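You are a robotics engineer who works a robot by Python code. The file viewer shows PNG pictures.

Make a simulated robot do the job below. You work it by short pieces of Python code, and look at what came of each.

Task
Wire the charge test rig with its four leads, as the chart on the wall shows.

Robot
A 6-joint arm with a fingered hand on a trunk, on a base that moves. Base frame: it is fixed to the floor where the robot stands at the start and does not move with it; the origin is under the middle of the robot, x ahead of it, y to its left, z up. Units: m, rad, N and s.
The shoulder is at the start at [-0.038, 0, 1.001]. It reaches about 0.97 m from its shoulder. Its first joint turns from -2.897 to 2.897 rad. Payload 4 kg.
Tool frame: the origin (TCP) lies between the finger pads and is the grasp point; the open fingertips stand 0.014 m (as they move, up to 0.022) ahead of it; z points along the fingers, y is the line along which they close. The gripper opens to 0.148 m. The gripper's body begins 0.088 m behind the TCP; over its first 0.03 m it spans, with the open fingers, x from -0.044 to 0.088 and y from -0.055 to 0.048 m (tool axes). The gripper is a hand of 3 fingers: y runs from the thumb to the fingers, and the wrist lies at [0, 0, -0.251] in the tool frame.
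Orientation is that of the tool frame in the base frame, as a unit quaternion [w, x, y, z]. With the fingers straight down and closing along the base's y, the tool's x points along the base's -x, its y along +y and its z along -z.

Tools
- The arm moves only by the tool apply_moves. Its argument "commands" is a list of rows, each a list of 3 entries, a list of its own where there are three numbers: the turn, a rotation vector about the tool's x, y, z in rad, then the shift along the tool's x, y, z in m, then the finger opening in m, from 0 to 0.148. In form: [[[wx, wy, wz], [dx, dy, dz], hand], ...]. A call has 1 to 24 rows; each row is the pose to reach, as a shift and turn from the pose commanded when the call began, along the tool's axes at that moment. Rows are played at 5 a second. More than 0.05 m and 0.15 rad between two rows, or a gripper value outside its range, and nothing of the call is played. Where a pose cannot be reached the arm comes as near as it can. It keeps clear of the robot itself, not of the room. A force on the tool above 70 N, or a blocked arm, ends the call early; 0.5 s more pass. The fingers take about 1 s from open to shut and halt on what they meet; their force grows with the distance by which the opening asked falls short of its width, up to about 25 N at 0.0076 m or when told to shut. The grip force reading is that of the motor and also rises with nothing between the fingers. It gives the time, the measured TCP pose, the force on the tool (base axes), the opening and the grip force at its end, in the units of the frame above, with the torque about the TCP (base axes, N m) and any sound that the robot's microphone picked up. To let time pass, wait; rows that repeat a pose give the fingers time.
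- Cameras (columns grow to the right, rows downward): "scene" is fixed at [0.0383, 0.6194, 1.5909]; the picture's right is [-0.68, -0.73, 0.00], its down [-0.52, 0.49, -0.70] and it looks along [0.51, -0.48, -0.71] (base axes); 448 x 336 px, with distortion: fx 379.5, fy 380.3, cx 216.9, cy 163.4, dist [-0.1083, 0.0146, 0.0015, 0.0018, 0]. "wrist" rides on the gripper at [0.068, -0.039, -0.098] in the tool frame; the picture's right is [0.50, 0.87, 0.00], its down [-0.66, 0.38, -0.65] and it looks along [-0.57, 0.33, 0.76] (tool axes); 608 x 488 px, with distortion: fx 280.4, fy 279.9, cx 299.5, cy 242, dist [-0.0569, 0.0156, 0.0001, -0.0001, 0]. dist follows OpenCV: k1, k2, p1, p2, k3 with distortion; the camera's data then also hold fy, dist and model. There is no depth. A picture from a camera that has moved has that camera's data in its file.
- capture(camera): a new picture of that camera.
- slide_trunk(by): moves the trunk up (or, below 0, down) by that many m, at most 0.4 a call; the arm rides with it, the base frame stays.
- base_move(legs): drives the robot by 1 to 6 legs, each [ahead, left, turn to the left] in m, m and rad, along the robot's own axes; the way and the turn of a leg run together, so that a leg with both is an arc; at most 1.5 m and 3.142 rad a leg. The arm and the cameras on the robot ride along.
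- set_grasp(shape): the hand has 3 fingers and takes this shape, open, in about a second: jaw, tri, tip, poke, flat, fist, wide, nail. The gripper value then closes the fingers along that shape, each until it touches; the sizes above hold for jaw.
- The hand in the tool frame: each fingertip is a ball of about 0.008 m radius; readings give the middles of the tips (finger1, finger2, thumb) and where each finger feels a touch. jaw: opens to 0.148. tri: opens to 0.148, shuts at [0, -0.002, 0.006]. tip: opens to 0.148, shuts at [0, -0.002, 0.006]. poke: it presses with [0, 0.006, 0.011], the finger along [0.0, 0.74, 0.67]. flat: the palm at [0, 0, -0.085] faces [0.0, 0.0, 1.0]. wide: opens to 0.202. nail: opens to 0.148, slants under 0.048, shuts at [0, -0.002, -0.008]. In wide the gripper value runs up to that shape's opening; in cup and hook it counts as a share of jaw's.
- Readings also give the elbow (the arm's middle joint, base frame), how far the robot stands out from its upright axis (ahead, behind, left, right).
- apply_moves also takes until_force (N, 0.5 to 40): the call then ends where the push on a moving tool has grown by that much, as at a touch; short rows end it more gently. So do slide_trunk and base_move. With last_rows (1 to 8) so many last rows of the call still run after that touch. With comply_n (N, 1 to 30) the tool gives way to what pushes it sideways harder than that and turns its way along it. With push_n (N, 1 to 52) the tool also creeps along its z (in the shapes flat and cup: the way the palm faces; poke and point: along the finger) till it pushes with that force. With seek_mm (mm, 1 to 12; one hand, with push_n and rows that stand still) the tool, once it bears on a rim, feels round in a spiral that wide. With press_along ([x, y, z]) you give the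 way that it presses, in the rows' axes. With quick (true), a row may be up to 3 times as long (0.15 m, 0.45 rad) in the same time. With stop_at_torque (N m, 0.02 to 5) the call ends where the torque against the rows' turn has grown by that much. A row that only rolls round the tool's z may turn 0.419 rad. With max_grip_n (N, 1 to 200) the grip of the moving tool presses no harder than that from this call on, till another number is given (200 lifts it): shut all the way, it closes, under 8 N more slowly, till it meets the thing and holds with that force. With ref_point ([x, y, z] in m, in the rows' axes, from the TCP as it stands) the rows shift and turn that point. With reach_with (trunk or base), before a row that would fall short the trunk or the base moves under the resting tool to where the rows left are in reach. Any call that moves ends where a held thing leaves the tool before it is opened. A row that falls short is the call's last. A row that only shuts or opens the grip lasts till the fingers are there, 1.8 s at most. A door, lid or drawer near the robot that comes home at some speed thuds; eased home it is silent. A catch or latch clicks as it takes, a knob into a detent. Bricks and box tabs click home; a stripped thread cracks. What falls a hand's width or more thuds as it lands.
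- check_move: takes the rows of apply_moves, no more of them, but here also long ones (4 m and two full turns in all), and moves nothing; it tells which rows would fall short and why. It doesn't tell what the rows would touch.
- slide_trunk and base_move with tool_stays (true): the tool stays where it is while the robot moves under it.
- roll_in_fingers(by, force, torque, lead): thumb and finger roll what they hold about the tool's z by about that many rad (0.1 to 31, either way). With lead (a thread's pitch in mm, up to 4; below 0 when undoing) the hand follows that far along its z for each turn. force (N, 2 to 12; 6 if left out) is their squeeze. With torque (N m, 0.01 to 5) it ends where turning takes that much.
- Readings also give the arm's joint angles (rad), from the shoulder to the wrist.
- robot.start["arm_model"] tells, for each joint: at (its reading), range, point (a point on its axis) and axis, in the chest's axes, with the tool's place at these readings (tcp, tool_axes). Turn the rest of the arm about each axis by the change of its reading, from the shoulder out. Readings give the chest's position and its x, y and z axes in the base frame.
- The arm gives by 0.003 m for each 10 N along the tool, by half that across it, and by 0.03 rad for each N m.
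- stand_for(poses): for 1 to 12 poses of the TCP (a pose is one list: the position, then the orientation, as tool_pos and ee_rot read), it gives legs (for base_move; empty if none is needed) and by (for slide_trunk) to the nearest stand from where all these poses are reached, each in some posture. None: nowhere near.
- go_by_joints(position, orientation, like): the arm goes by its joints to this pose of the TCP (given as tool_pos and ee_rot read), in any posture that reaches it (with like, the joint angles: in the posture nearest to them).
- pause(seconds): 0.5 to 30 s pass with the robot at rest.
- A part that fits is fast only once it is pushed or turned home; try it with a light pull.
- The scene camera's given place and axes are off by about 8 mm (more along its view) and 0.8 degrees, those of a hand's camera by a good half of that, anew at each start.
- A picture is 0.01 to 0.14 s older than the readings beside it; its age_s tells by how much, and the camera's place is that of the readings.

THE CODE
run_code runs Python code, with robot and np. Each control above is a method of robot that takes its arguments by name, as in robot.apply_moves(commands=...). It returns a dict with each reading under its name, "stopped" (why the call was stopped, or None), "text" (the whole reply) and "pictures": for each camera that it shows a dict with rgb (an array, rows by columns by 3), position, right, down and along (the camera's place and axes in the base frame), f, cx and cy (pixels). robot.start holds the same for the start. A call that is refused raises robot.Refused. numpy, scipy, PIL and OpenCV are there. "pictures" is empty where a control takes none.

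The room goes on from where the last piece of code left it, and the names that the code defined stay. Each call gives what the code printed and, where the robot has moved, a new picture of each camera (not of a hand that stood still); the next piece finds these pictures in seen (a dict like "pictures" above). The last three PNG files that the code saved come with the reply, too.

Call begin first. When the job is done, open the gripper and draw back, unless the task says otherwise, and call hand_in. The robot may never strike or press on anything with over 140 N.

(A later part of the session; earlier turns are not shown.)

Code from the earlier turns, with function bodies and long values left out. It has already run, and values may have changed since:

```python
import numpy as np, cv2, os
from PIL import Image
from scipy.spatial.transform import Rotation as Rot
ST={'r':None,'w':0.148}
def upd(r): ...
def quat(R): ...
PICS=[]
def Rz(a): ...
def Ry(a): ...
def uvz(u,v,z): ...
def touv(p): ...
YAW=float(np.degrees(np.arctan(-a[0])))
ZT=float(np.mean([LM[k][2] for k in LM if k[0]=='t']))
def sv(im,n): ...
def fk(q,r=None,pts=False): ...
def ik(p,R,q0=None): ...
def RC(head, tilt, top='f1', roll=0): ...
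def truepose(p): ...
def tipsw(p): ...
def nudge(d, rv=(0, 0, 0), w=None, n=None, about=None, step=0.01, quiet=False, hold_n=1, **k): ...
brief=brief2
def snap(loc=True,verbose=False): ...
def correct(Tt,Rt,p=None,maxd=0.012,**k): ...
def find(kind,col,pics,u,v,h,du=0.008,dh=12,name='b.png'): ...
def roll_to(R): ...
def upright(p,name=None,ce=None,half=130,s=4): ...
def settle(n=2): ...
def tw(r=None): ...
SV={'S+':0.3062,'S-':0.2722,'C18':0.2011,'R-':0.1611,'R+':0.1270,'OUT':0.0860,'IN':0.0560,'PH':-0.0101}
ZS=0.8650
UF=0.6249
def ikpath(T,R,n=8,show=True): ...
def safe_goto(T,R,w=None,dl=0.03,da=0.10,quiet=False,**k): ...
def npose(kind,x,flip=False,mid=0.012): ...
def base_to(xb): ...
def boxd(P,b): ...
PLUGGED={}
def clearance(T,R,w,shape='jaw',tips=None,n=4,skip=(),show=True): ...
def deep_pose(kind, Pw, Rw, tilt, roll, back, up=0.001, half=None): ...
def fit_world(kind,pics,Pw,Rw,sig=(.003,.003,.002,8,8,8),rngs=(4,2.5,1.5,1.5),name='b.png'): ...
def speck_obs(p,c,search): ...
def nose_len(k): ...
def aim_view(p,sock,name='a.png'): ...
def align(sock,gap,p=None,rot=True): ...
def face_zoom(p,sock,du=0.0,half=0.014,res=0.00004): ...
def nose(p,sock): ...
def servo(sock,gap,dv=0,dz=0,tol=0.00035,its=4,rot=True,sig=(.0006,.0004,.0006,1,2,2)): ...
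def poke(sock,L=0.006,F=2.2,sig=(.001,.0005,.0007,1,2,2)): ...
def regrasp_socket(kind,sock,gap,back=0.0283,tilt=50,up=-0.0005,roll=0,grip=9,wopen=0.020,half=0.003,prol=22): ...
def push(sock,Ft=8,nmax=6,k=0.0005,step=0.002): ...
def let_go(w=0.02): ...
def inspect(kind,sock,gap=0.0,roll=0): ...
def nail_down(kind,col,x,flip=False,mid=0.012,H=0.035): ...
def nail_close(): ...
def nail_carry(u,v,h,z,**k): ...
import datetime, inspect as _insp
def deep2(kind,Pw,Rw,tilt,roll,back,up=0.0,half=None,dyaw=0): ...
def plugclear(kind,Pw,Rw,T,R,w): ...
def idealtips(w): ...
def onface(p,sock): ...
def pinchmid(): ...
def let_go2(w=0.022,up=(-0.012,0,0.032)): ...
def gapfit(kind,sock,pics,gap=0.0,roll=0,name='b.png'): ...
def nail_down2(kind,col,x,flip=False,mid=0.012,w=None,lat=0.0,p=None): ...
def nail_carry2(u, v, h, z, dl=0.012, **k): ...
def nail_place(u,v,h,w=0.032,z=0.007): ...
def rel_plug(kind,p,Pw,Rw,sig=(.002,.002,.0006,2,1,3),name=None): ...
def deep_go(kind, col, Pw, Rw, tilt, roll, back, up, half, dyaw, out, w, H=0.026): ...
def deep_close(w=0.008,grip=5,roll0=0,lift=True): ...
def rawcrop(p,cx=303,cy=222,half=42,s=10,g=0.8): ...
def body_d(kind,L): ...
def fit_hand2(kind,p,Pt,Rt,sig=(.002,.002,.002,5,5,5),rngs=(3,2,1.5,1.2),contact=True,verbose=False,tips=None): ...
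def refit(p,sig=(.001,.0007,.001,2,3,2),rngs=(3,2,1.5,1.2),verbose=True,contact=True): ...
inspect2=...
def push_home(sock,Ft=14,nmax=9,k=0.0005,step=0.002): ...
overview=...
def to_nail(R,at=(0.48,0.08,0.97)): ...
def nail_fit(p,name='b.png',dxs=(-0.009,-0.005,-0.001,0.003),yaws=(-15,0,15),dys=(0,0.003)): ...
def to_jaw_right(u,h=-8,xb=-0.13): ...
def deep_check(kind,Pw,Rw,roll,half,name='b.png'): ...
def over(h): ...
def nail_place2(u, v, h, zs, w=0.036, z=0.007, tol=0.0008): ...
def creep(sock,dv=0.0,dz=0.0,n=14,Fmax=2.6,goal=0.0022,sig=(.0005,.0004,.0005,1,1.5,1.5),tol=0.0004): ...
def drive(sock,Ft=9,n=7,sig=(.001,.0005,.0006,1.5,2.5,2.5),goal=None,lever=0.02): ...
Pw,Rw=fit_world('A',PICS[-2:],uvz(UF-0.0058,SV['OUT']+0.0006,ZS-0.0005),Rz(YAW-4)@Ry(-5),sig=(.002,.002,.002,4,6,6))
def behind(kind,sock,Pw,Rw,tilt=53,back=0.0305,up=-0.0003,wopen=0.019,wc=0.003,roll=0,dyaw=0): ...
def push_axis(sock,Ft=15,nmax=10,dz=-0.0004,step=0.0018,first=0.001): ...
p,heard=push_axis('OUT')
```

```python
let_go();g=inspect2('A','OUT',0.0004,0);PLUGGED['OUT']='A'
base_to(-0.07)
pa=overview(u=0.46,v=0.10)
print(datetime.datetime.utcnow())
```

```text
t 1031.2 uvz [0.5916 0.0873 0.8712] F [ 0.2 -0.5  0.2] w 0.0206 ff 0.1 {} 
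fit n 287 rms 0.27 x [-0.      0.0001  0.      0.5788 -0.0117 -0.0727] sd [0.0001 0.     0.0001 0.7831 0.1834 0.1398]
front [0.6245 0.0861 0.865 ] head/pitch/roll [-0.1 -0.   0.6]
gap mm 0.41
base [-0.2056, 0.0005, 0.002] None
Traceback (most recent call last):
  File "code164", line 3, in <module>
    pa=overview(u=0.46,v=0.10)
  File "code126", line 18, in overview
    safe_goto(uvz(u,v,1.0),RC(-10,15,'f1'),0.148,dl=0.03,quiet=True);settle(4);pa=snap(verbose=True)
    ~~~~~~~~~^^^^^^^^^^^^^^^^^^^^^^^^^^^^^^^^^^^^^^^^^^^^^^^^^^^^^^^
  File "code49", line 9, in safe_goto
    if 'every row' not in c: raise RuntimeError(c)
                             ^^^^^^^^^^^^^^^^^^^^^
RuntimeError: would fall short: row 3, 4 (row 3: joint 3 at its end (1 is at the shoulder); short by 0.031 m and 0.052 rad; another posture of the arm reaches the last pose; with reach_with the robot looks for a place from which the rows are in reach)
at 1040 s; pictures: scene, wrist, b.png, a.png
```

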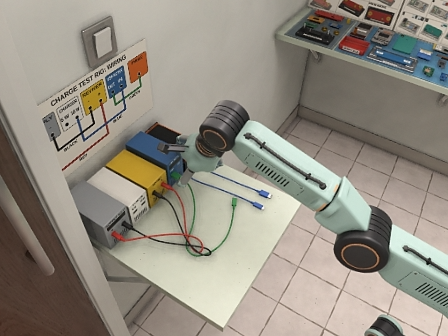

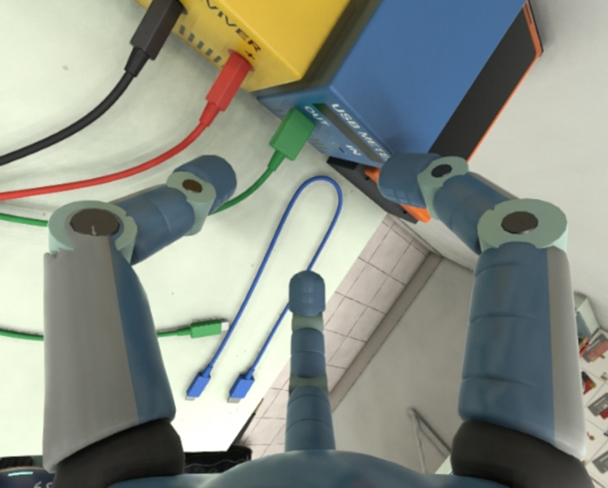

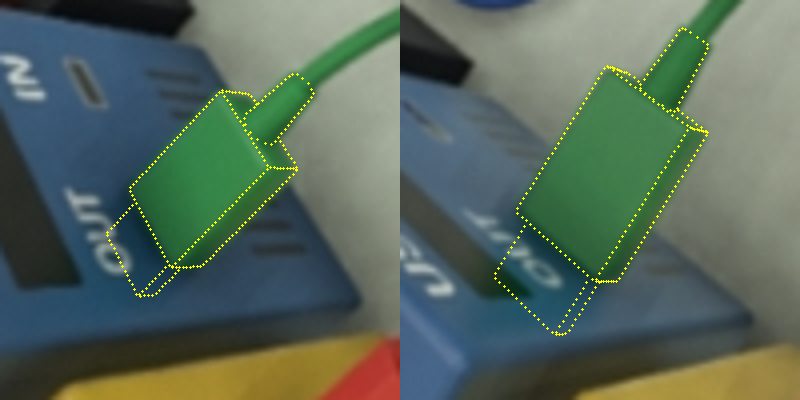

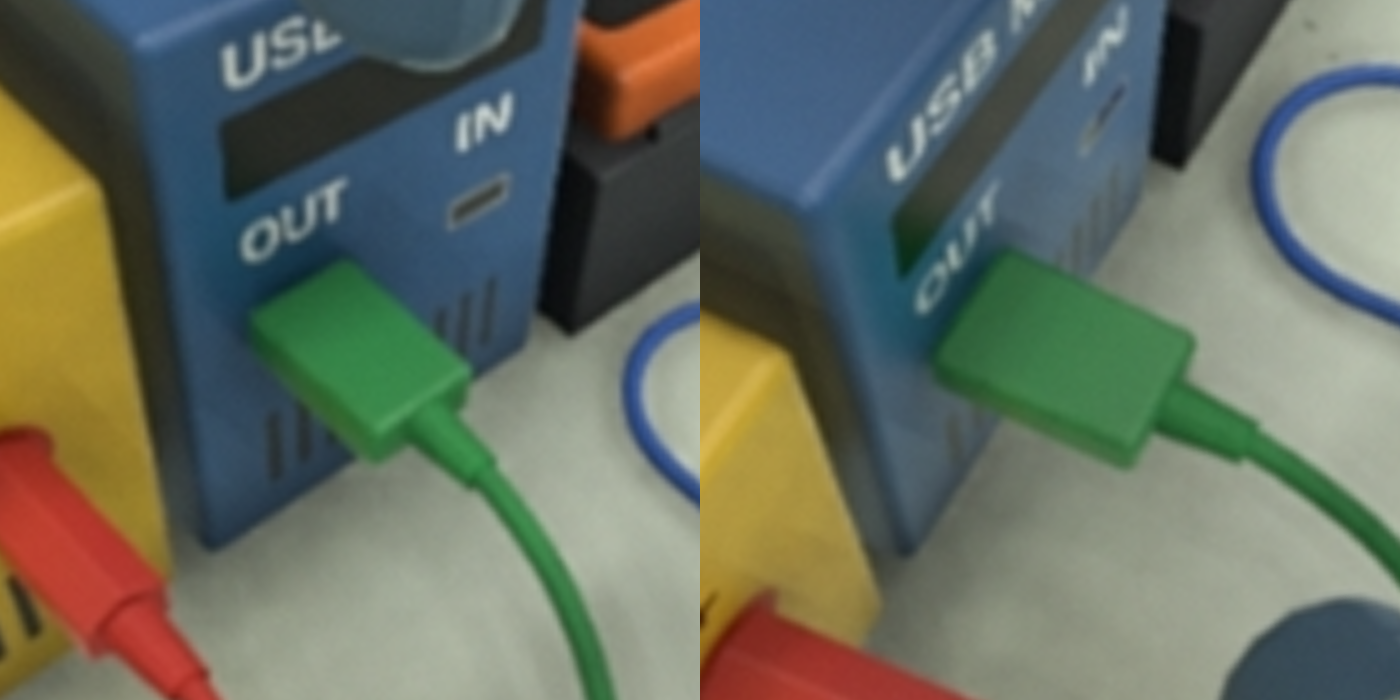

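```python
print(ST['r']['text'][:600])
safe_goto(uvz(0.48,0.08,0.925),RC(-15,30,'f1'),0.07,quiet=True);print(ST['r']['joint angles'])
base_to(-0.07);print(ST['r']['joint angles'])
pa=overview(u=0.46,v=0.10)
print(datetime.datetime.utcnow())
```

```text
t: 1039.7
tool_pos: [0.5402, 0.2122, 0.9115]
ee_rot: [0.081, 0.943, 0.206, 0.247]
wrist_force: [0.2, 0.9, -0.5]
moment: [0.01, 0.01, -0.01]
gripper_width: 0.0693
finger_force: 0.1
shape: jaw
fingertips: [[0.0365, 0.021, 0.0066], [-0.037, 0.0212, 0.0055], [-0.0005, -0.0425, 0.0057]]
joint angles: [-0.386, 0.944, 0.0, 0.031, -0.319, 1.456, 1.459]
elbow: [0.1221, 0.1219, 0.9703]
trunk travel left (down, up): [-0.014, 0.303]
robot x, y, heading: [-0.2056, 0.0005, 0.002]
stands out: [0.798, 0.309, 0.344, 0.26]
chest position: [-0.2466, -0.0011, 0.8674]
chest axes: [[0.97, 0.0045, -0.2432], [-0.0046
Traceback (most recent call last):
  File "code165", line 2, in <module>
    safe_goto(uvz(0.48,0.08,0.925),RC(-15,30,'f1'),0.07,quiet=True);print(ST['r']['joint angles'])
    ~~~~~~~~~^^^^^^^^^^^^^^^^^^^^^^^^^^^^^^^^^^^^^^^^^^^^^^^^^^^^^^
  File "code49", line 9, in safe_goto
    if 'every row' not in c: raise RuntimeError(c)
                             ^^^^^^^^^^^^^^^^^^^^^
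RuntimeError: would fall short: row 1, 2, 3, 4, 5, 6, 7, 8, 9 (row 1: joint 3 at its end (1 is at the shoulder); short by 0.01 m and 0.0 rad; another posture of the arm reaches the last pose; with reach_with the robot looks for a place from which the rows are in reach)
at 1040 s; pictures: scene, wrist
```

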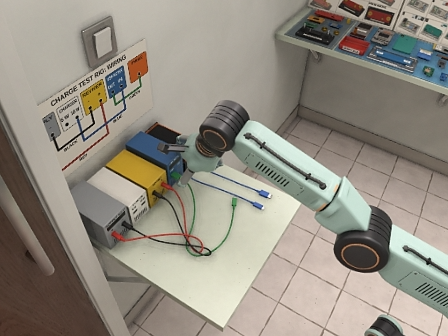

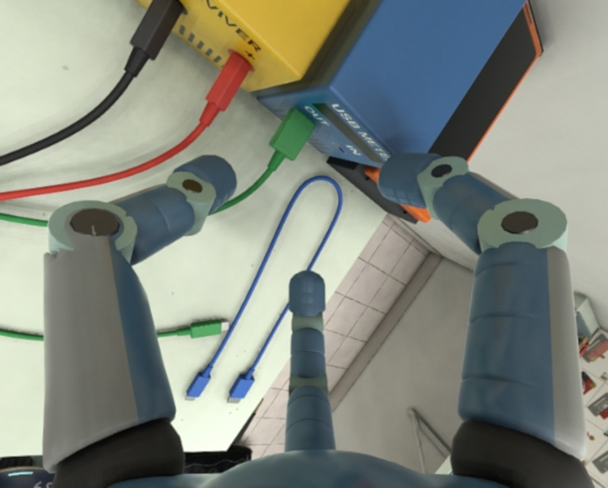

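```python
r=upd(robot.base_move(legs=[[-0.05,0,0]]));brief(r);print(r['robot x, y, heading'],r['joint angles'])
T=uvz(0.44,0.075,0.945);R=RC(-20,30,'f1')
q0=np.array(r['joint angles']);q1,e=ik(T,R,np.array([-0.4,0.5,0,1.0,-0.4,1.0,1.5]));print(np.round(q1,2),e)
for s in np.linspace(0,1,6): print(np.round(touv(fk(q0+(q1-q0)*s)[0]),3))
```

```text
t 1040.9 uvz [0.5255 0.0861 0.9127] F [ 0.1 -0.  -0.4] w 0.0693 ff 0.1 {} 
[-0.2566, -0.0024, 0.008] [-0.386, 0.944, 0.0, 0.033, -0.319, 1.454, 1.461]
[-0.39  0.35  0.    1.07 -0.37  1.04  1.63] 1.4027597537536405e-08
[0.525 0.088 0.912]
[0.522 0.086 0.926]
[0.512 0.083 0.936]
[0.495 0.08  0.943]
[0.471 0.077 0.946]
[0.44  0.075 0.945]
at 1041 s; pictures: scene, wrist
```

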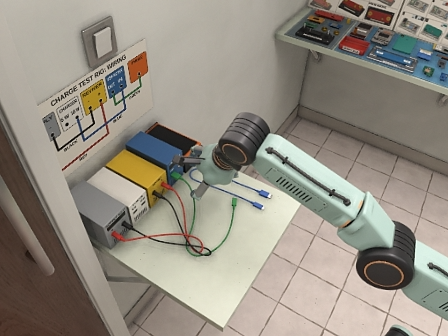

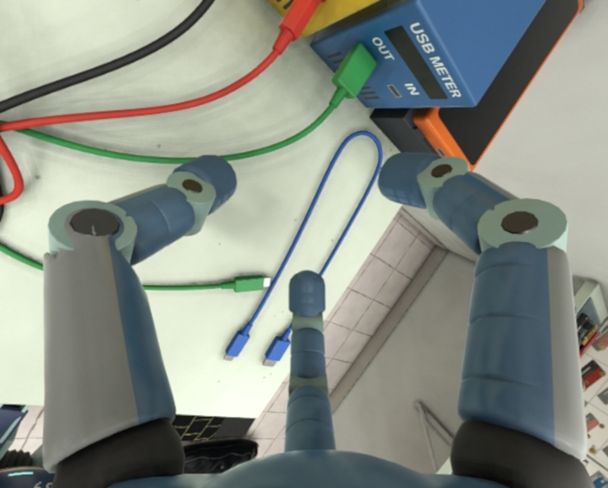

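```python
r=upd(robot.go_by_joints(position=T.tolist(),orientation=list(map(float,quat(R))),like=[float(a) for a in q1]));brief(r);print(r['joint angles'])
base_to(-0.07);print(ST['r']['joint angles'])
pa=overview(u=0.46,v=0.10)
```

```text
t 1043.0 uvz [0.4405 0.0754 0.9452] F [ 0.  -0.4  0.2] w 0.0693 ff 0.1 {} 
[-0.391, 0.346, 0.0, 1.079, -0.375, 1.033, 1.635]
base [-0.0665, -0.0005, 0.011] None
[-0.593, -0.124, 0.0, 1.789, -0.579, 0.915, 1.986]
loc face 9 specks 4 median px 0.08 dx [ 0.4  0.4  0.3 -0.3 -0.3  1.4]
at 1050 s; pictures: scene, wrist, c.png
```

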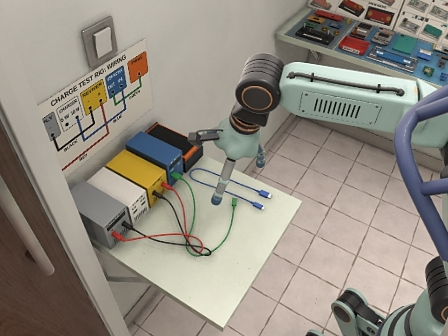

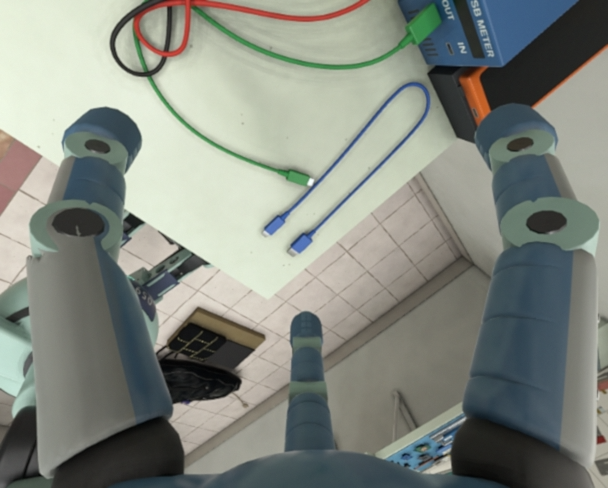

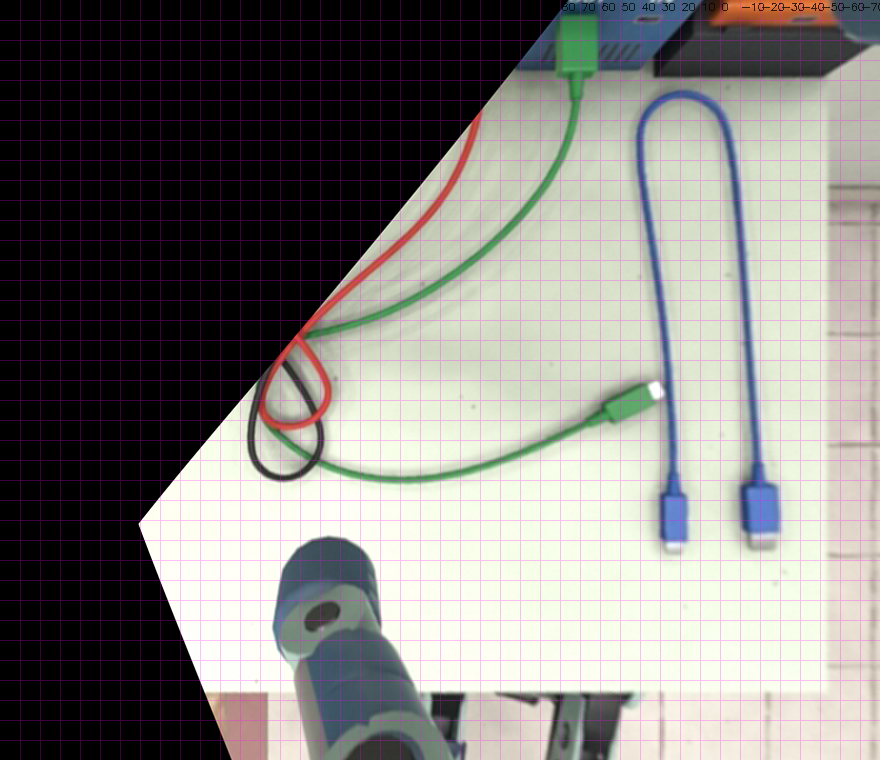

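```python
x=find('A','b',[pa],0.392,-0.019,182,du=0.006,dh=9);print(x)
xBC=find('C','b',[pa],0.389,0.024,180,du=0.006,dh=9,name=None);print(xBC)
T,R,w=npose('A',x,True);clearance(T,R,w,'nail',skip=('table',))
to_nail(R,(0.43,0.02,0.96))
safe_goto(T+[0,0,0.045],R,0.04,quiet=True);settle(3);pb=snap(verbose=True)
x=find('A','b',[pb,pa],*x,du=0.003,dh=6);print(x,ST['r']['joint angles'])
p=nail_down2('A','b',x,True,0.0118,None,0.0,pb)
print(np.round(tipsw(p),4))
if tipsw(p)[:,2].mean()-ZT<0.0092:
    p=nail_close();nail_fit(p)
else: sv(upright(p,half=110,s=4),'a.png')
```

```text
fit n 143 rms 0.24 x [  0.3952  -0.0192 182.5868] sd [0.0001 0.0001 0.4351]
[  0.3952  -0.0192 182.5868]
fit n 122 rms 0.22 x [  0.3905   0.0238 180.526 ] sd [0.0001 0.0001 0.4506]
[  0.3905   0.0238 180.526 ]
clear [('tailOUT', 'f2prox', 129.4), ('tailOUT', 'f2mid', 131.4), ('plugOUT', 'f2prox', 138.6), ('plugOUT', 'f2mid', 140.6)]
t 1058.5 uvz [0.4306 0.0194 0.9617] F [-0.5 -0.5 -0.4] w 0.038 ff 0.1 {} 
[-0.302, 0.103, 0.0, 1.306, -0.079, 1.499, -1.557]
loc face 20 specks 4 median px 0.16 dx [ 0.3 -0.8 -0.6  1.   1.1 -0.3]
fit n 286 rms 0.32 x [  0.3954  -0.0188 182.4633] sd [0.0001 0.0001 0.1812]
[  0.3954  -0.0188 182.4633] [-0.202, 0.063, 0.0, 1.642, -0.051, 1.19, -1.639]
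corr mm [  0.2   1.1 -18.9] deg [-0.   0.2 -0.1]
corr mm [ 0.2 -1.3 -5.8] deg [ 0.   0.2 -0.1]
t 1068.2 uvz [ 0.4066 -0.0124  0.82  ] F [-0.6  0.2  0.7] w 0.0356 ff 0.0 {'touch': [[0.0178, 0.0122, -0.0008], None, None], 'stopped in row 22': "the force on the tool changed by as much as was asked; the commanded pose now lies on the row's line, as far along as the tool got"} STOP:stopped in row 22: the force on the tool changed by as much as was asked; the commanded pose now lies on the row's line, as far along as the tool got
   tips z-ZT [7.4 8.1 7.7] f1-f2 gap 45.7 tool [[22.0, 12.8, -7.3], [-23.7, 13.1, -8.3], [-0.4, -26.1, -7.9]]
tcp true [ 0.1 -0.4 -0.2]
[[ 0.3847 -0.0016  0.8274]
 [ 0.4304  0.0003  0.8281]
 [ 0.4084 -0.0397  0.8278]]
t 1071.0 uvz [ 0.4079 -0.0126  0.8195] F [0.1 0.  2.6] w 0.0203 ff 4.9 {'touch': [[0.011, 0.0, -0.0041], [-0.0076, 0.0059, -0.0091], [0.0012, -0.0151, -0.0048]]} 
t 1072.1 uvz [ 0.4072 -0.0123  0.8282] F [ 0.1 -0.3 -0.2] w 0.0191 ff 3.6 {'touch': [[0.0103, 0.0016, -0.0053], [-0.0074, 0.0059, -0.0092], [0.0019, -0.0132, -0.0071]]} 
   tips z-ZT [17.4 16.8 16.8] f1-f2 gap 25.5 tool [[12.9, 8.0, -9.2], [-12.6, 8.1, -8.8], [0.7, -18.7, -8.7]]
scores [0.55, 0.55, 0.53, 0.5, 0.35]
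plug front uvz [ 0.3931 -0.0224  0.8322] head/pitch(down+)/roll [-161.5    4.2   -0.5] 
 tips in plug frame mm [[-6.1, -15.4, 4.0], [-30.5, -8.3, 1.7], [-10.2, 13.7, 3.3]]
at 1072 s; pictures: scene, wrist, a.png, b.png
```

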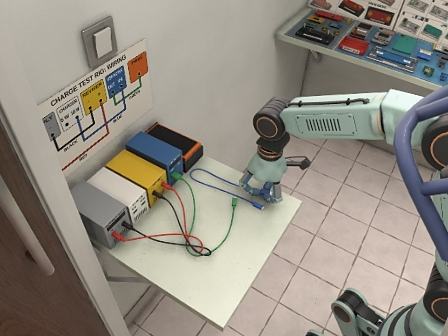

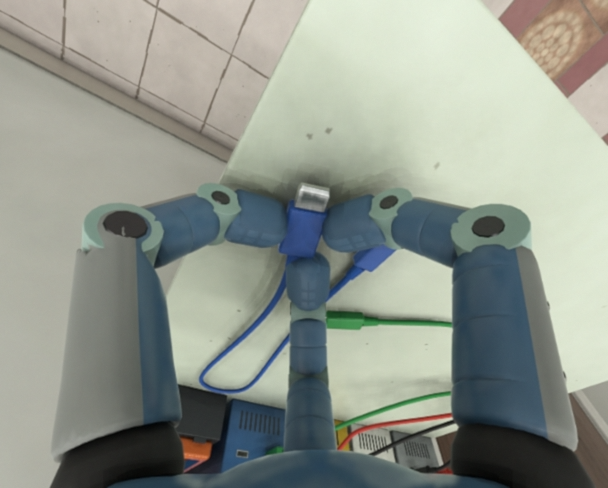

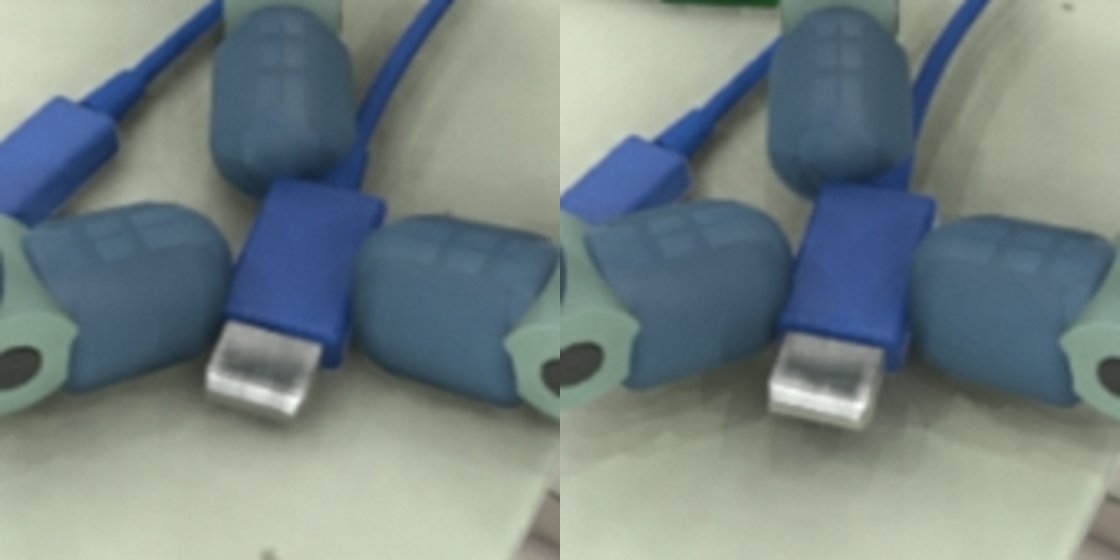

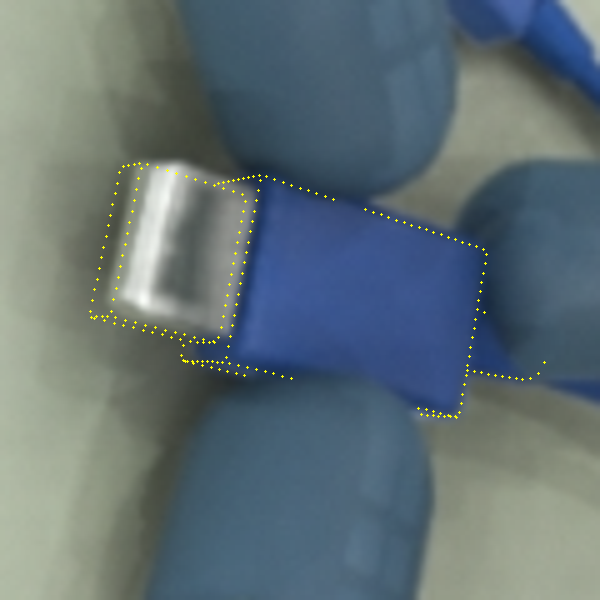

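```python
r=nudge((0,0,0),w=0.0,n=1,hold_n=4,max_grip_n=7.5);tw();p=snap();refit(p,sig=(.002,.002,.001,4,4,8))
r=nudge((0.03,0,0.06),step=0.01,hold_n=2);p=snap();im=refit(p,sig=(.002,.002,.001,4,6,6));sv(np.ascontiguousarray(im),'b.png')
```

```text
t 1073.2 uvz [ 0.4072 -0.0123  0.8281] F [-0.2 -0.  -0.3] w 0.0169 ff 4.8 {'touch': [[0.0091, 0.0023, -0.0043], [-0.0064, 0.0055, -0.0091], [0.0035, -0.0137, -0.0052]]} 
   tips z-ZT [17.4 17.  16.7] f1-f2 gap 23.9 tool [[12.3, 7.6, -9.3], [-11.6, 8.0, -9.0], [0.3, -17.9, -8.7]]
fit2 n 106 score 0.63 x [ 1.3 -0.3  0.5] [0.5 1.  1.9] sd [0.36 0.1  0.49] [0.9 0.7 0.3] tip d [7.4 7.8 5.8]
plug front uvz [ 0.392  -0.023   0.8322] head/pitch(down+)/roll [-159.6    5.2    0.2] 
 tips in plug frame mm [[-8.4, -14.8, 3.8], [-31.1, -7.6, 1.3], [-11.6, 13.2, 2.7]]
t 1075.1 uvz [ 0.4364 -0.0127  0.8895] F [-0.2 -0.   0.2] w 0.0169 ff 5.2 {'touch': [[0.0095, 0.0022, -0.0048], [-0.0054, 0.0058, -0.0091], [0.0032, -0.013, -0.0053]]} 
fit2 n 106 score 0.61 x [ 0.1 -0.1  0. ] [-0.9 -0.1  0.4] sd [0.35 0.1  0.49] [1.  0.7 0.3] tip d [7.4 7.9 5.8]
plug front uvz [ 0.4218 -0.0224  0.8936] head/pitch(down+)/roll [-159.2    5.2   -0.7] 
 tips in plug frame mm [[-8.6, -14.8, 3.6], [-31.2, -7.4, 1.1], [-11.6, 13.2, 2.9]]
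at 1075 s; pictures: scene, wrist, b.png
```

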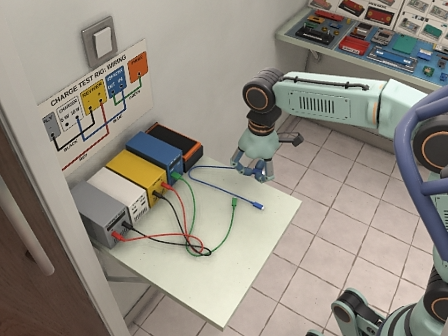

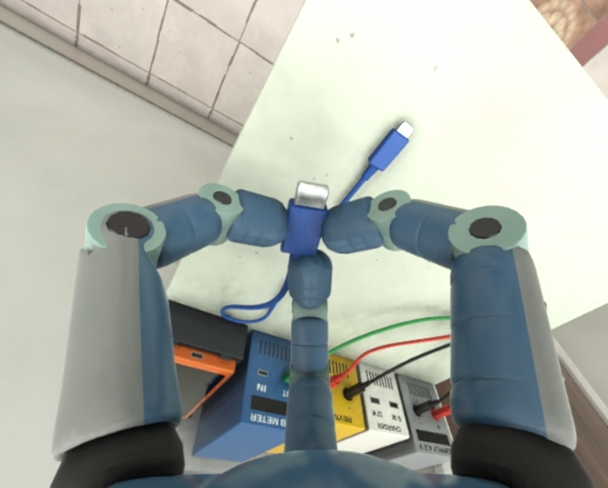

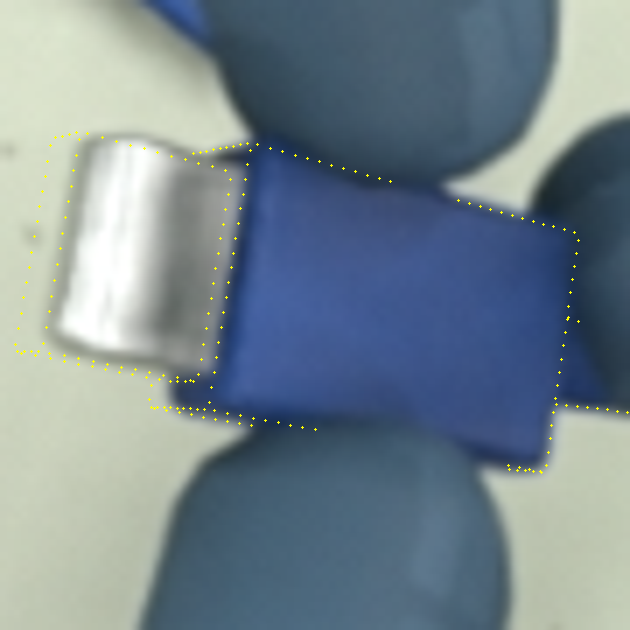

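```python
def scene(name,box=(90,110,330,330),s=3):
    im=robot.capture(camera='scene')['pictures']['scene']['rgb'];a=np.array(Image.fromarray(im).crop(box).resize(((box[2]-box[0])*s,(box[3]-box[1])*s),Image.BICUBIC))
    if name: sv(a,name)
    return a
ims=[]
for (u,v,h,z) in ((0.43,-0.005,165,0.12),(0.44,0.02,125,0.14)):
    nail_carry2(u,v,h,z,quiet=True);settle(2);ims.append(scene(None));print(ST['r']['joint angles'],ST['r']['finger_force'])
p=snap();refit(p,sig=(.002,.002,.001,4,6,6))
sv(np.hstack(ims),'a.png')
```

```text
clear [('meter', 'f2prox', 139.2), ('meter', 'f2mid', 141.2)]
[-0.234, 0.154, 0.0, 1.29, -0.059, 1.459, -0.986] 5.3
clear [('meter', 'f2mid', 161.0), ('meter', 'f2dist', 161.8)]
[-0.267, 0.171, 0.0, 1.206, -0.061, 1.525, -0.258] 5.7
fit2 n 109 score 0.62 x [0.3 0.  0.2] [-0.8 -0.5  0.2] sd [0.34 0.08 0.48] [0.9 0.7 0.3] tip d [7.4 8.2 5.8]
plug front uvz [0.4408 0.0211 0.9645] head/pitch(down+)/roll [125.1   4.8  -1.2] 
 tips in plug frame mm [[-8.9, -14.8, 3.1], [-31.5, -7.4, 1.0], [-11.9, 13.2, 2.8]]
at 1081 s; pictures: scene, wrist, a.png
```

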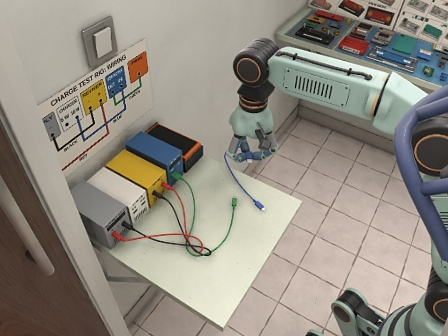

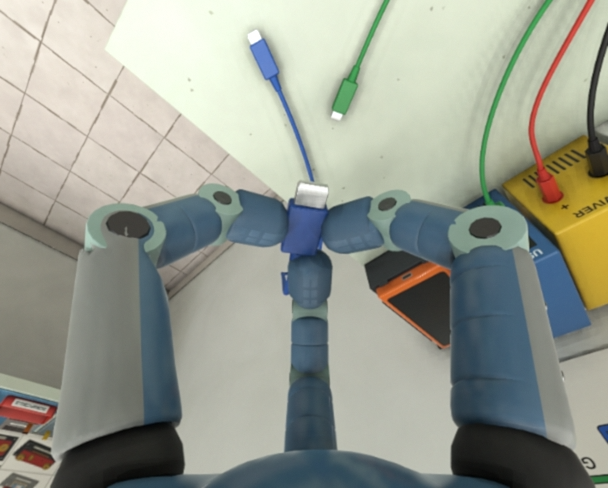

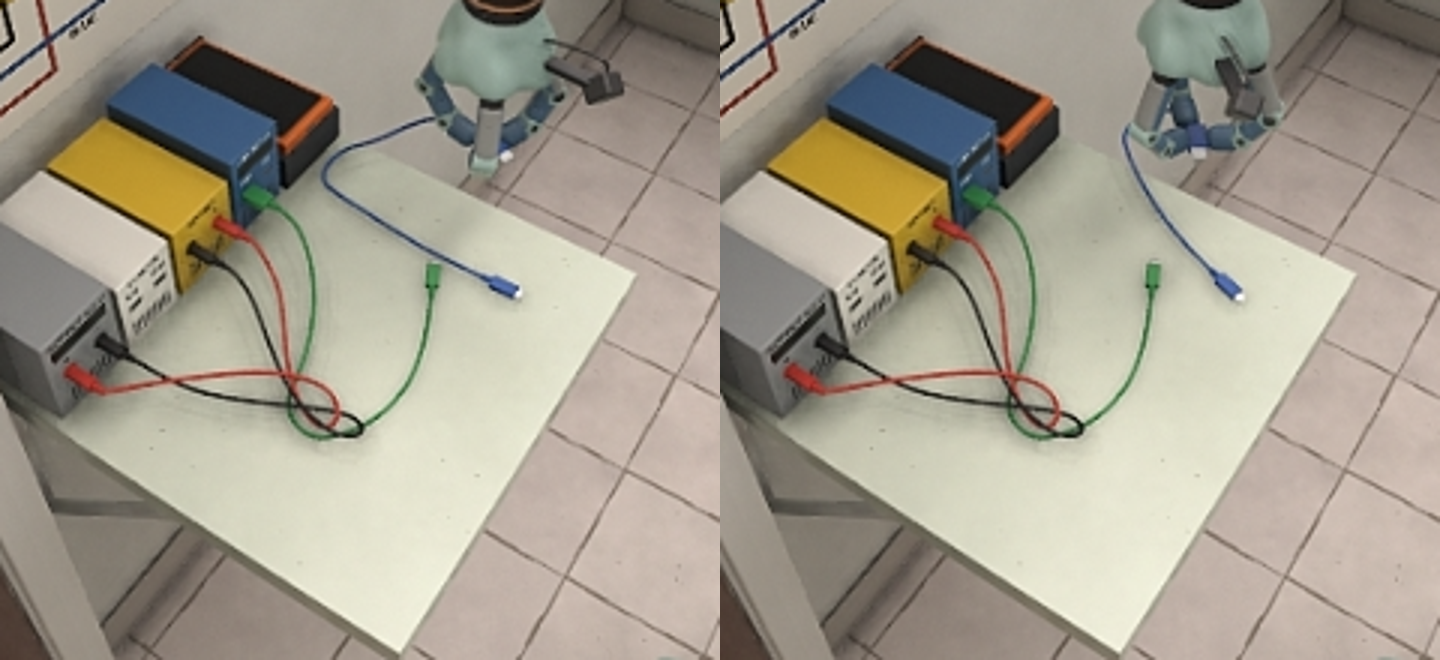

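```python
ims=[]
for (u,v,h,z) in ((0.46,0.03,80,0.15),(0.49,0.03,40,0.15)):
    nail_carry2(u,v,h,z,quiet=True);settle(2);ims.append(scene(None));print(ST['r']['joint angles'],ST['r']['finger_force'])
p=snap();refit(p,sig=(.002,.002,.001,4,6,6))
sv(np.hstack(ims),'a.png')
```

```text
clear [('meter', 'f1prox', 144.2), ('meter', 'f1mid', 145.0)]
[-0.274, 0.194, 0.0, 1.14, -0.063, 1.569, 0.534] 4.8
clear [('meter', 'f1mid', 128.7), ('meter', 'f1prox', 129.5)]
[-0.284, 0.26, 0.0, 1.038, -0.065, 1.606, 1.236] 4.9
fit2 n 107 score 0.62 x [-0.3 -0.1 -0.4] [0.3 1.3 0. ] sd [0.33 0.08 0.46] [1.  0.7 0.3] tip d [7.4 7.9 5.9]
plug front uvz [0.4909 0.0294 0.9738] head/pitch(down+)/roll [40.2  6.2 -0.6] 
 tips in plug frame mm [[-8.7, -14.8, 3.7], [-31.2, -7.3, 1.0], [-11.6, 13.3, 3.2]]
at 1087 s; pictures: scene, wrist, a.png
```

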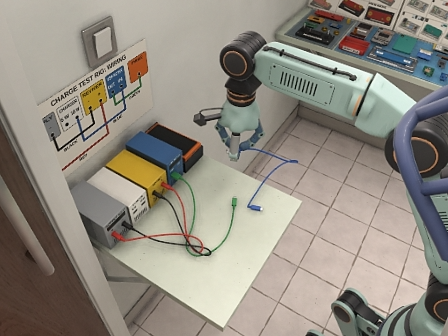

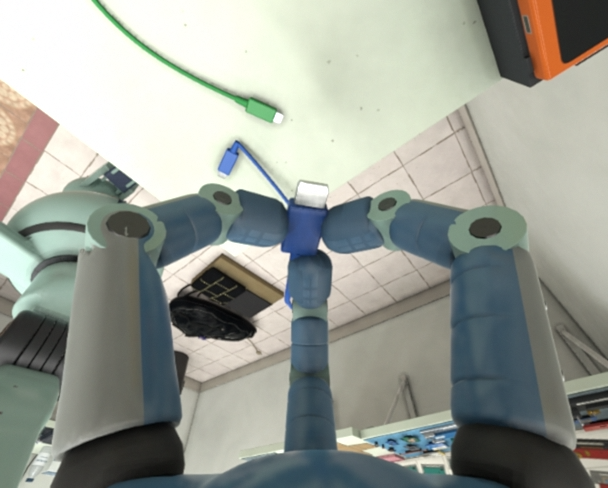

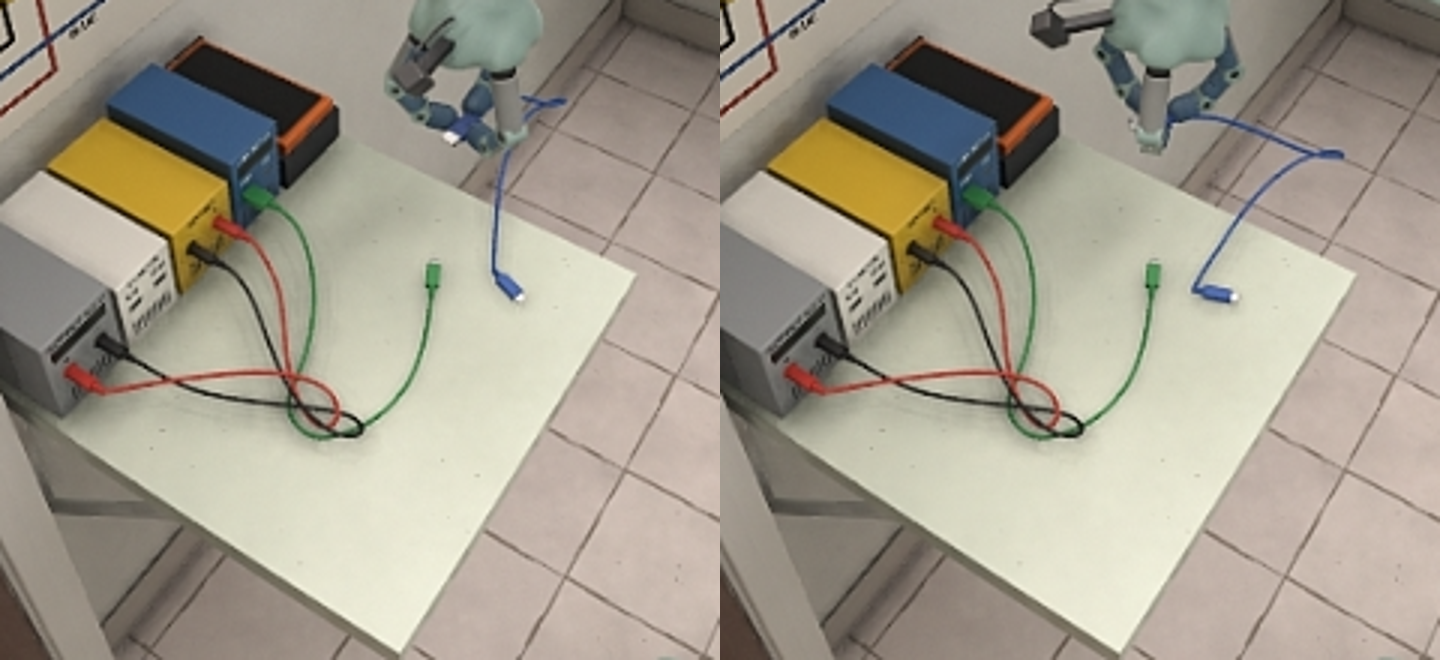

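```python
ims=[]
for (u,v,h,z) in ((0.51,0.03,0,0.14),(0.49,0.035,-30,0.12),(0.47,0.035,-52,0.08)):
    nail_carry2(u,v,h,z,quiet=True);settle(2);ims.append(scene(None,s=2));print(ST['r']['joint angles'],ST['r']['finger_force'])
p=snap();refit(p,sig=(.002,.002,.001,4,6,6))
sv(np.hstack(ims),'a.png')
```

```text
clear [('meter', 'f1mid', 124.1), ('meter', 'f1dist', 124.9)]
[-0.305, 0.305, 0.0, 0.993, -0.075, 1.607, 1.96] 4.8
clear [('tailOUT', 'thmid', 118.1), ('tailOUT', 'thdist', 118.9)]
[-0.337, 0.239, 0.0, 1.164, -0.084, 1.506, 2.52] 5.1
clear [('tailOUT', 'thprox', 100.3), ('tailOUT', 'thmid', 102.0)]
[-0.346, 0.18, 0.0, 1.374, -0.08, 1.356, 2.925] 4.8
fit2 n 115 score 0.57 x [-0.  -0.  -0.1] [0.1 0.6 0.2] sd [0.32 0.08 0.47] [1.  0.7 0.3] tip d [8.4 7.7 5.9]
plug front uvz [0.4666 0.0353 0.9035] head/pitch(down+)/roll [-52.    6.9  -0.5] 
 tips in plug frame mm [[-10.1, -15.8, 4.0], [-31.0, -7.2, 1.6], [-11.6, 13.3, 3.3]]
at 1095 s; pictures: scene, wrist, a.png
```

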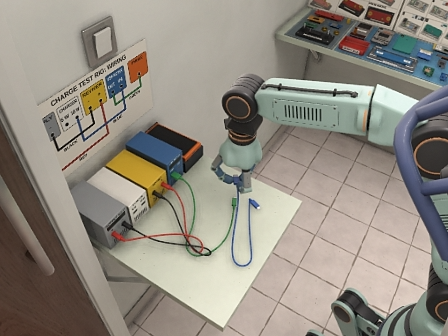

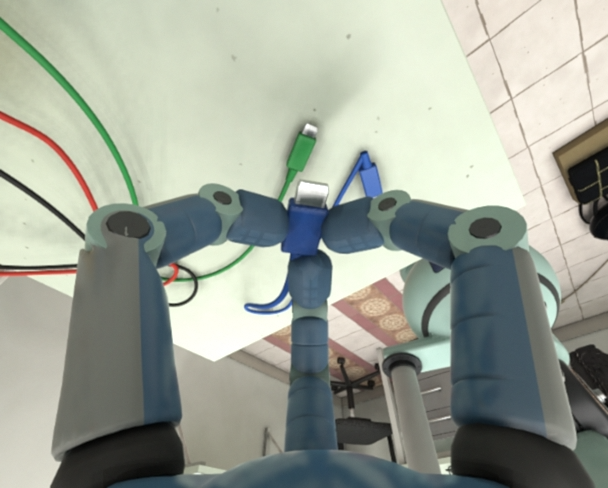

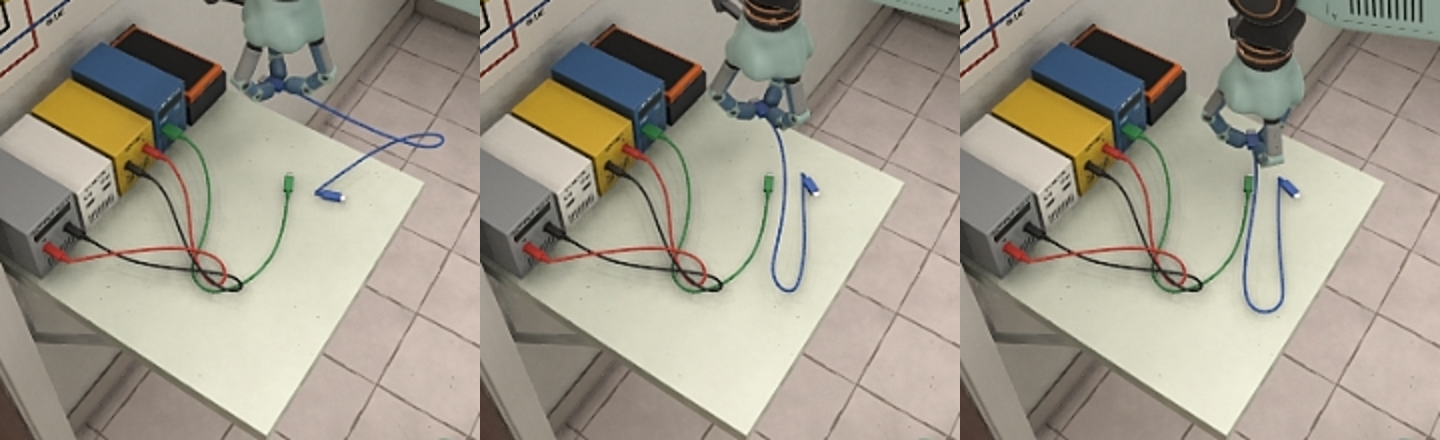

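```python
xC=find('C','g',[p,pa],0.463,0.036,-66,du=0.005,dh=9,name='c.png');print(xC)
Cc=uvz(xC[0],xC[1],0)-Rz(YAW+xC[2])[:,0]*0.0125
def over(h): return touv(Cc+Rz(YAW+h)[:,0]*0.0135)[:2]
u_,v_=over(-53)
nail_carry2(u_,v_,-53,0.03,quiet=True);print(ST['r']['joint angles']);p=snap();refit(p,sig=(.002,.002,.001,4,6,6))
print(find('C','g',[p],*xC,du=0.003,dh=6,name=None))
p1,p2=nail_place2(u_,v_,-53,0.0065)
Pw,Rw=fit_world('A',[p2],uvz(u_,v_,ZT+0.0102),Rz(YAW-53),sig=(.003,.003,.001,4,4,6))
sv(np.hstack([upright(q,ce=uvz(0.458,0.045,ZT+0.008),half=80,s=4) for q in (p1,p2)]),'a.png')
```

```text
fit n 245 rms 0.27 x [  0.4634   0.0364 -64.1545] sd [0.0001 0.0001 0.183 ]
[  0.4634   0.0364 -64.1545]
clear [('tailOUT', 'thprox', 78.6), ('tailOUT', 'thmid', 80.6)]
[-0.339, 0.208, 0.0, 1.477, -0.082, 1.227, 2.948]
fit2 n 115 score 0.63 x [0.  0.1 0.1] [ 0.1  0.4 -0.2] sd [0.3  0.08 0.44] [0.9 0.7 0.3] tip d [8.4 7.7 5.9]
plug front uvz [0.4672 0.0371 0.8533] head/pitch(down+)/roll [-53.2   7.6  -0.5] 
 tips in plug frame mm [[-10.1, -15.8, 4.1], [-31.0, -7.4, 1.5], [-11.7, 13.3, 3.3]]
fit n 116 rms 0.28 x [  0.4651   0.0329 -64.8919] sd [0.0001 0.0001 0.4448]
[  0.4651   0.0329 -64.8919]
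clear [('tailOUT', 'thprox', 75.9), ('tailOUT', 'thmid', 77.9)]
place err [-0.9  2.2  0. ]
place err [-1.   0.2  0. ]
place err [ 0.8 -0.   0. ]
t 1101.2 uvz [0.4508 0.0501 0.8265] F [-0.  -0.2 -0.4] w 0.0167 ff 5.6 {'touch': [[0.0089, 0.0012, -0.0032], [-0.0055, 0.0057, -0.009], [0.003, -0.0123, -0.0053]], 'stopped in row 8': "the force on the tool changed by as much as was asked; the commanded pose now lies on the row's line, as far along as the tool got"} STOP:stopped in row 8: the force on the tool changed by as much as was asked; the commanded pose now lies on the row's line, as far along as the tool got
   tips z-ZT [15.5 15.3 15.2] f1-f2 gap 22.5 tool [[11.1, 9.1, -9.1], [-11.4, 8.3, -9.0], [0.3, -17.9, -8.7]]
plug front uvz [0.464  0.0374 0.8318] head/pitch(down+)/roll [-52.6   6.9  -0.5] 
 tips in plug frame mm [[-10.3, -15.8, 3.5], [-31.2, -7.7, 0.8], [-11.7, 13.3, 3.3]]
fit n 144 rms 0.31 x [-0.0026 -0.0013  0.0004  3.0291  1.4363 -5.4616] sd [0.0003 0.0001 0.0006 1.1143 0.8105 0.2371]
front [0.4625 0.0376 0.8303] head/pitch/roll [-58.4   1.6   3. ]
at 1104 s; pictures: scene, wrist, c.png, b.png, a.png
```

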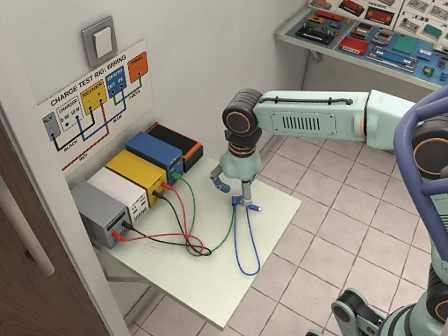

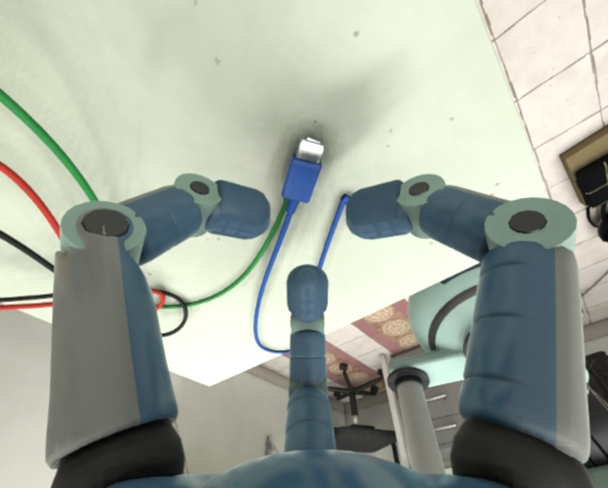

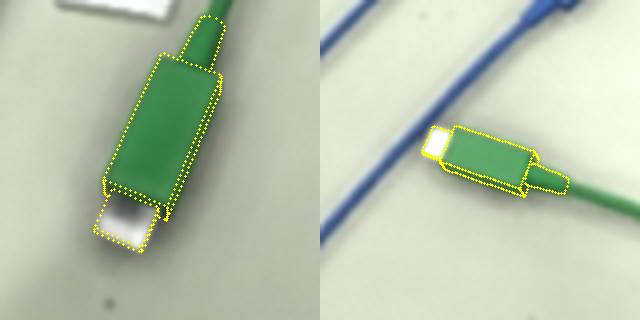

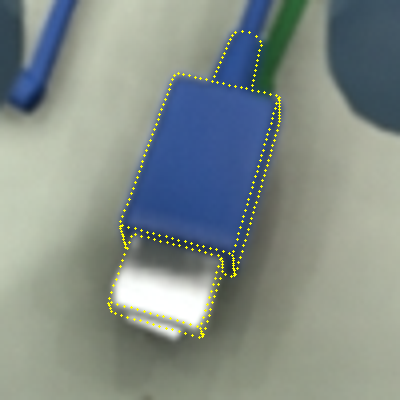

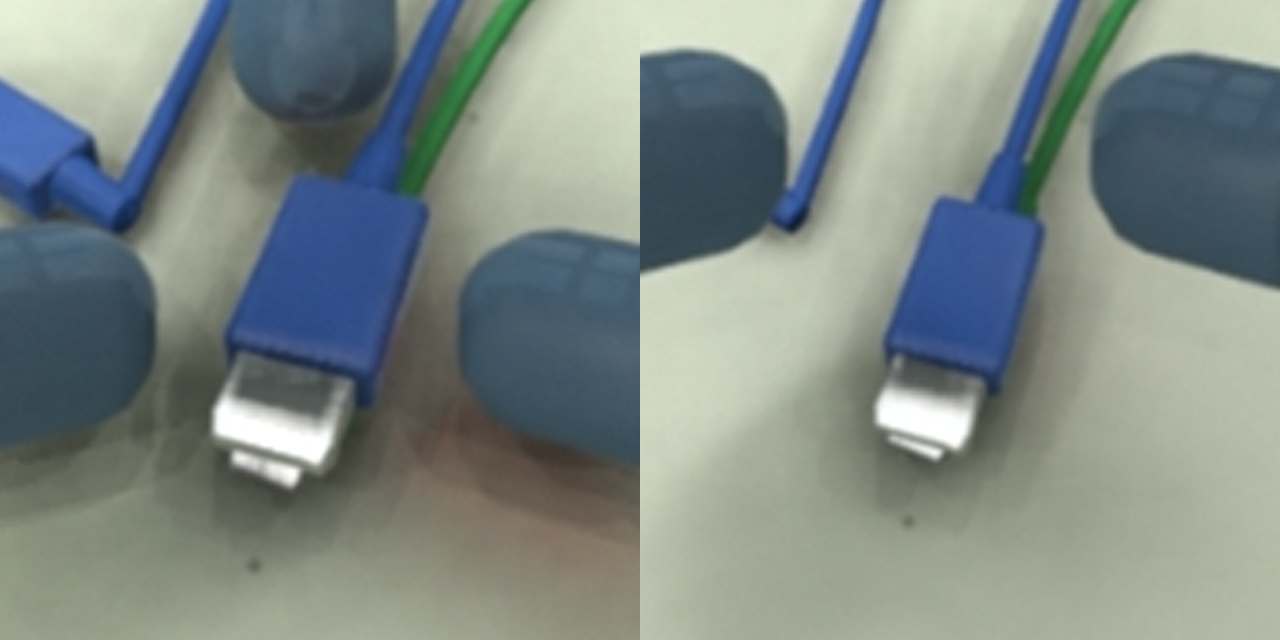

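```python
_sg=safe_goto
def safe_goto(T,R,w=None,dl=0.03,da=0.10,quiet=False,**k):
    Q=ikpath(T,R,6,False)
    if Q[:,3].min()<0.35: raise RuntimeError('elbow nearly straight %s'%np.round(Q[:,3],2))
    return _sg(T,R,w,dl,da,quiet,**k)
PA,RA=Pw.copy(),Rw.copy()
r=nudge((0,0,0.075),hold_n=1,quiet=True,step=0.03)
r=upd(robot.set_grasp(shape='jaw'));ST['w']=0.148
r=nudge((0,0,0),w=0.06,n=1,hold_n=3,max_grip_n=200,quiet=True)
roll_to(RC(-55,0,'f1'))
safe_goto(uvz(0.455,0.05,0.885),RC(-55,15,'f1'),0.06,quiet=True)
base_to(-0.16);settle(3);p1=snap(verbose=True)
safe_goto(uvz(0.452,0.052,0.868),RC(-58,38,'f1'),0.06,quiet=True);settle(3);p2=snap(verbose=True);print(ST['r']['joint angles'])
Pw,Rw=fit_world('A',[p1,p2],PA,RA,sig=(.003,.003,.001,4,4,4),name='c.png')
hh=Rot.from_matrix(Rz(YAW).T@Rw).as_euler('ZYX',degrees=True)[0];Rw=Rz(YAW+hh);Pw[2]=0.8305
T,R,U=deep2('A',Pw,Rw,50,0,0.018,0.0016,None,0);print(np.round(ik(T,R,np.array(ST['r']['joint angles']))[0],2))
p=deep_go('A','b',Pw,Rw,50,0,0.018,0.0016,None,0,0.0,0.027)
```

```text
t 1110.1 uvz [0.4521 0.05   0.9433] F [-0.3 -0.4 -0.3] w 0.0604 ff 0.0 {} 
[-0.363, 0.171, 0.0, 1.262, -0.093, 1.477, 2.129]
base [-0.1593, -0.001, 0.002] None
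loc face 0 specks 3 median px 0.33 dx [-0.2  0.  -0.6 -0.1  0.1  0.9]
[-0.557, 0.325, 0.0, 1.424, -0.862, 1.15, 2.712]
fit n 288 rms 0.42 x [ 0.0002  0.0006  0.0019 -7.3619  5.8453 -3.9097] sd [0.0001 0.0001 0.0003 1.4483 0.6605 0.3071]
front [0.4623 0.0373 0.8311] head/pitch/roll [-62.4   7.4  -4.7]
[-0.61  0.41  0.    1.49 -1.12  1.22  3.01]
clear [('table', 'f2nail', -1.2), ('table', 'thnail', -1.2), ('table', 'f2dist', 0.2)]
plug clear (np.float64(3.0), 'f2dist')
corr mm [  1.6  -0.9 -16.9] deg [-0.  -0.2  0. ]
fit n 129 rms 0.23 x [ 0.0006 -0.0006  0.0013  0.1588  0.0594  4.2659] sd [0.0002 0.0002 0.0003 1.0297 0.5174 0.4114]
front [0.4629 0.0369 0.8318] head/pitch/roll [-58.2   0.1   0.2]
plug shift mm [-0.6 -1.   1.3]
corr mm [-2.5 -0.6 -9.6] deg [-0.  -0.2 -0. ]
err [-0.5  0.9 -2.1] F [0.1 0.4 1.5] [-0.616, 0.414, 0.0, 1.478, -1.112, 1.222, 3.005]
   tips z-ZT [35.5  9.7  9.5] f1-f2 gap 38.7 tool [[19.7, 11.3, 6.0], [-19.0, 10.8, 6.0], [-0.8, -21.2, 5.9]]
fit n 140 rms 0.25 x [ 0.     -0.0005  0.0015 -0.5421  0.5497  3.5133] sd [0.0002 0.0002 0.0003 0.9408 0.4712 0.3845]
front [0.4626 0.0374 0.8319] head/pitch/roll [-58.9   0.6  -0.5]
closed tips in rolled plug frame [[-0.9, -0.4, 20.9], [-18.8, -14.6, 0.2], [-16.9, 16.2, 0.5]]
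at 1124 s; pictures: scene, wrist, c.png, b.png, a.png
```

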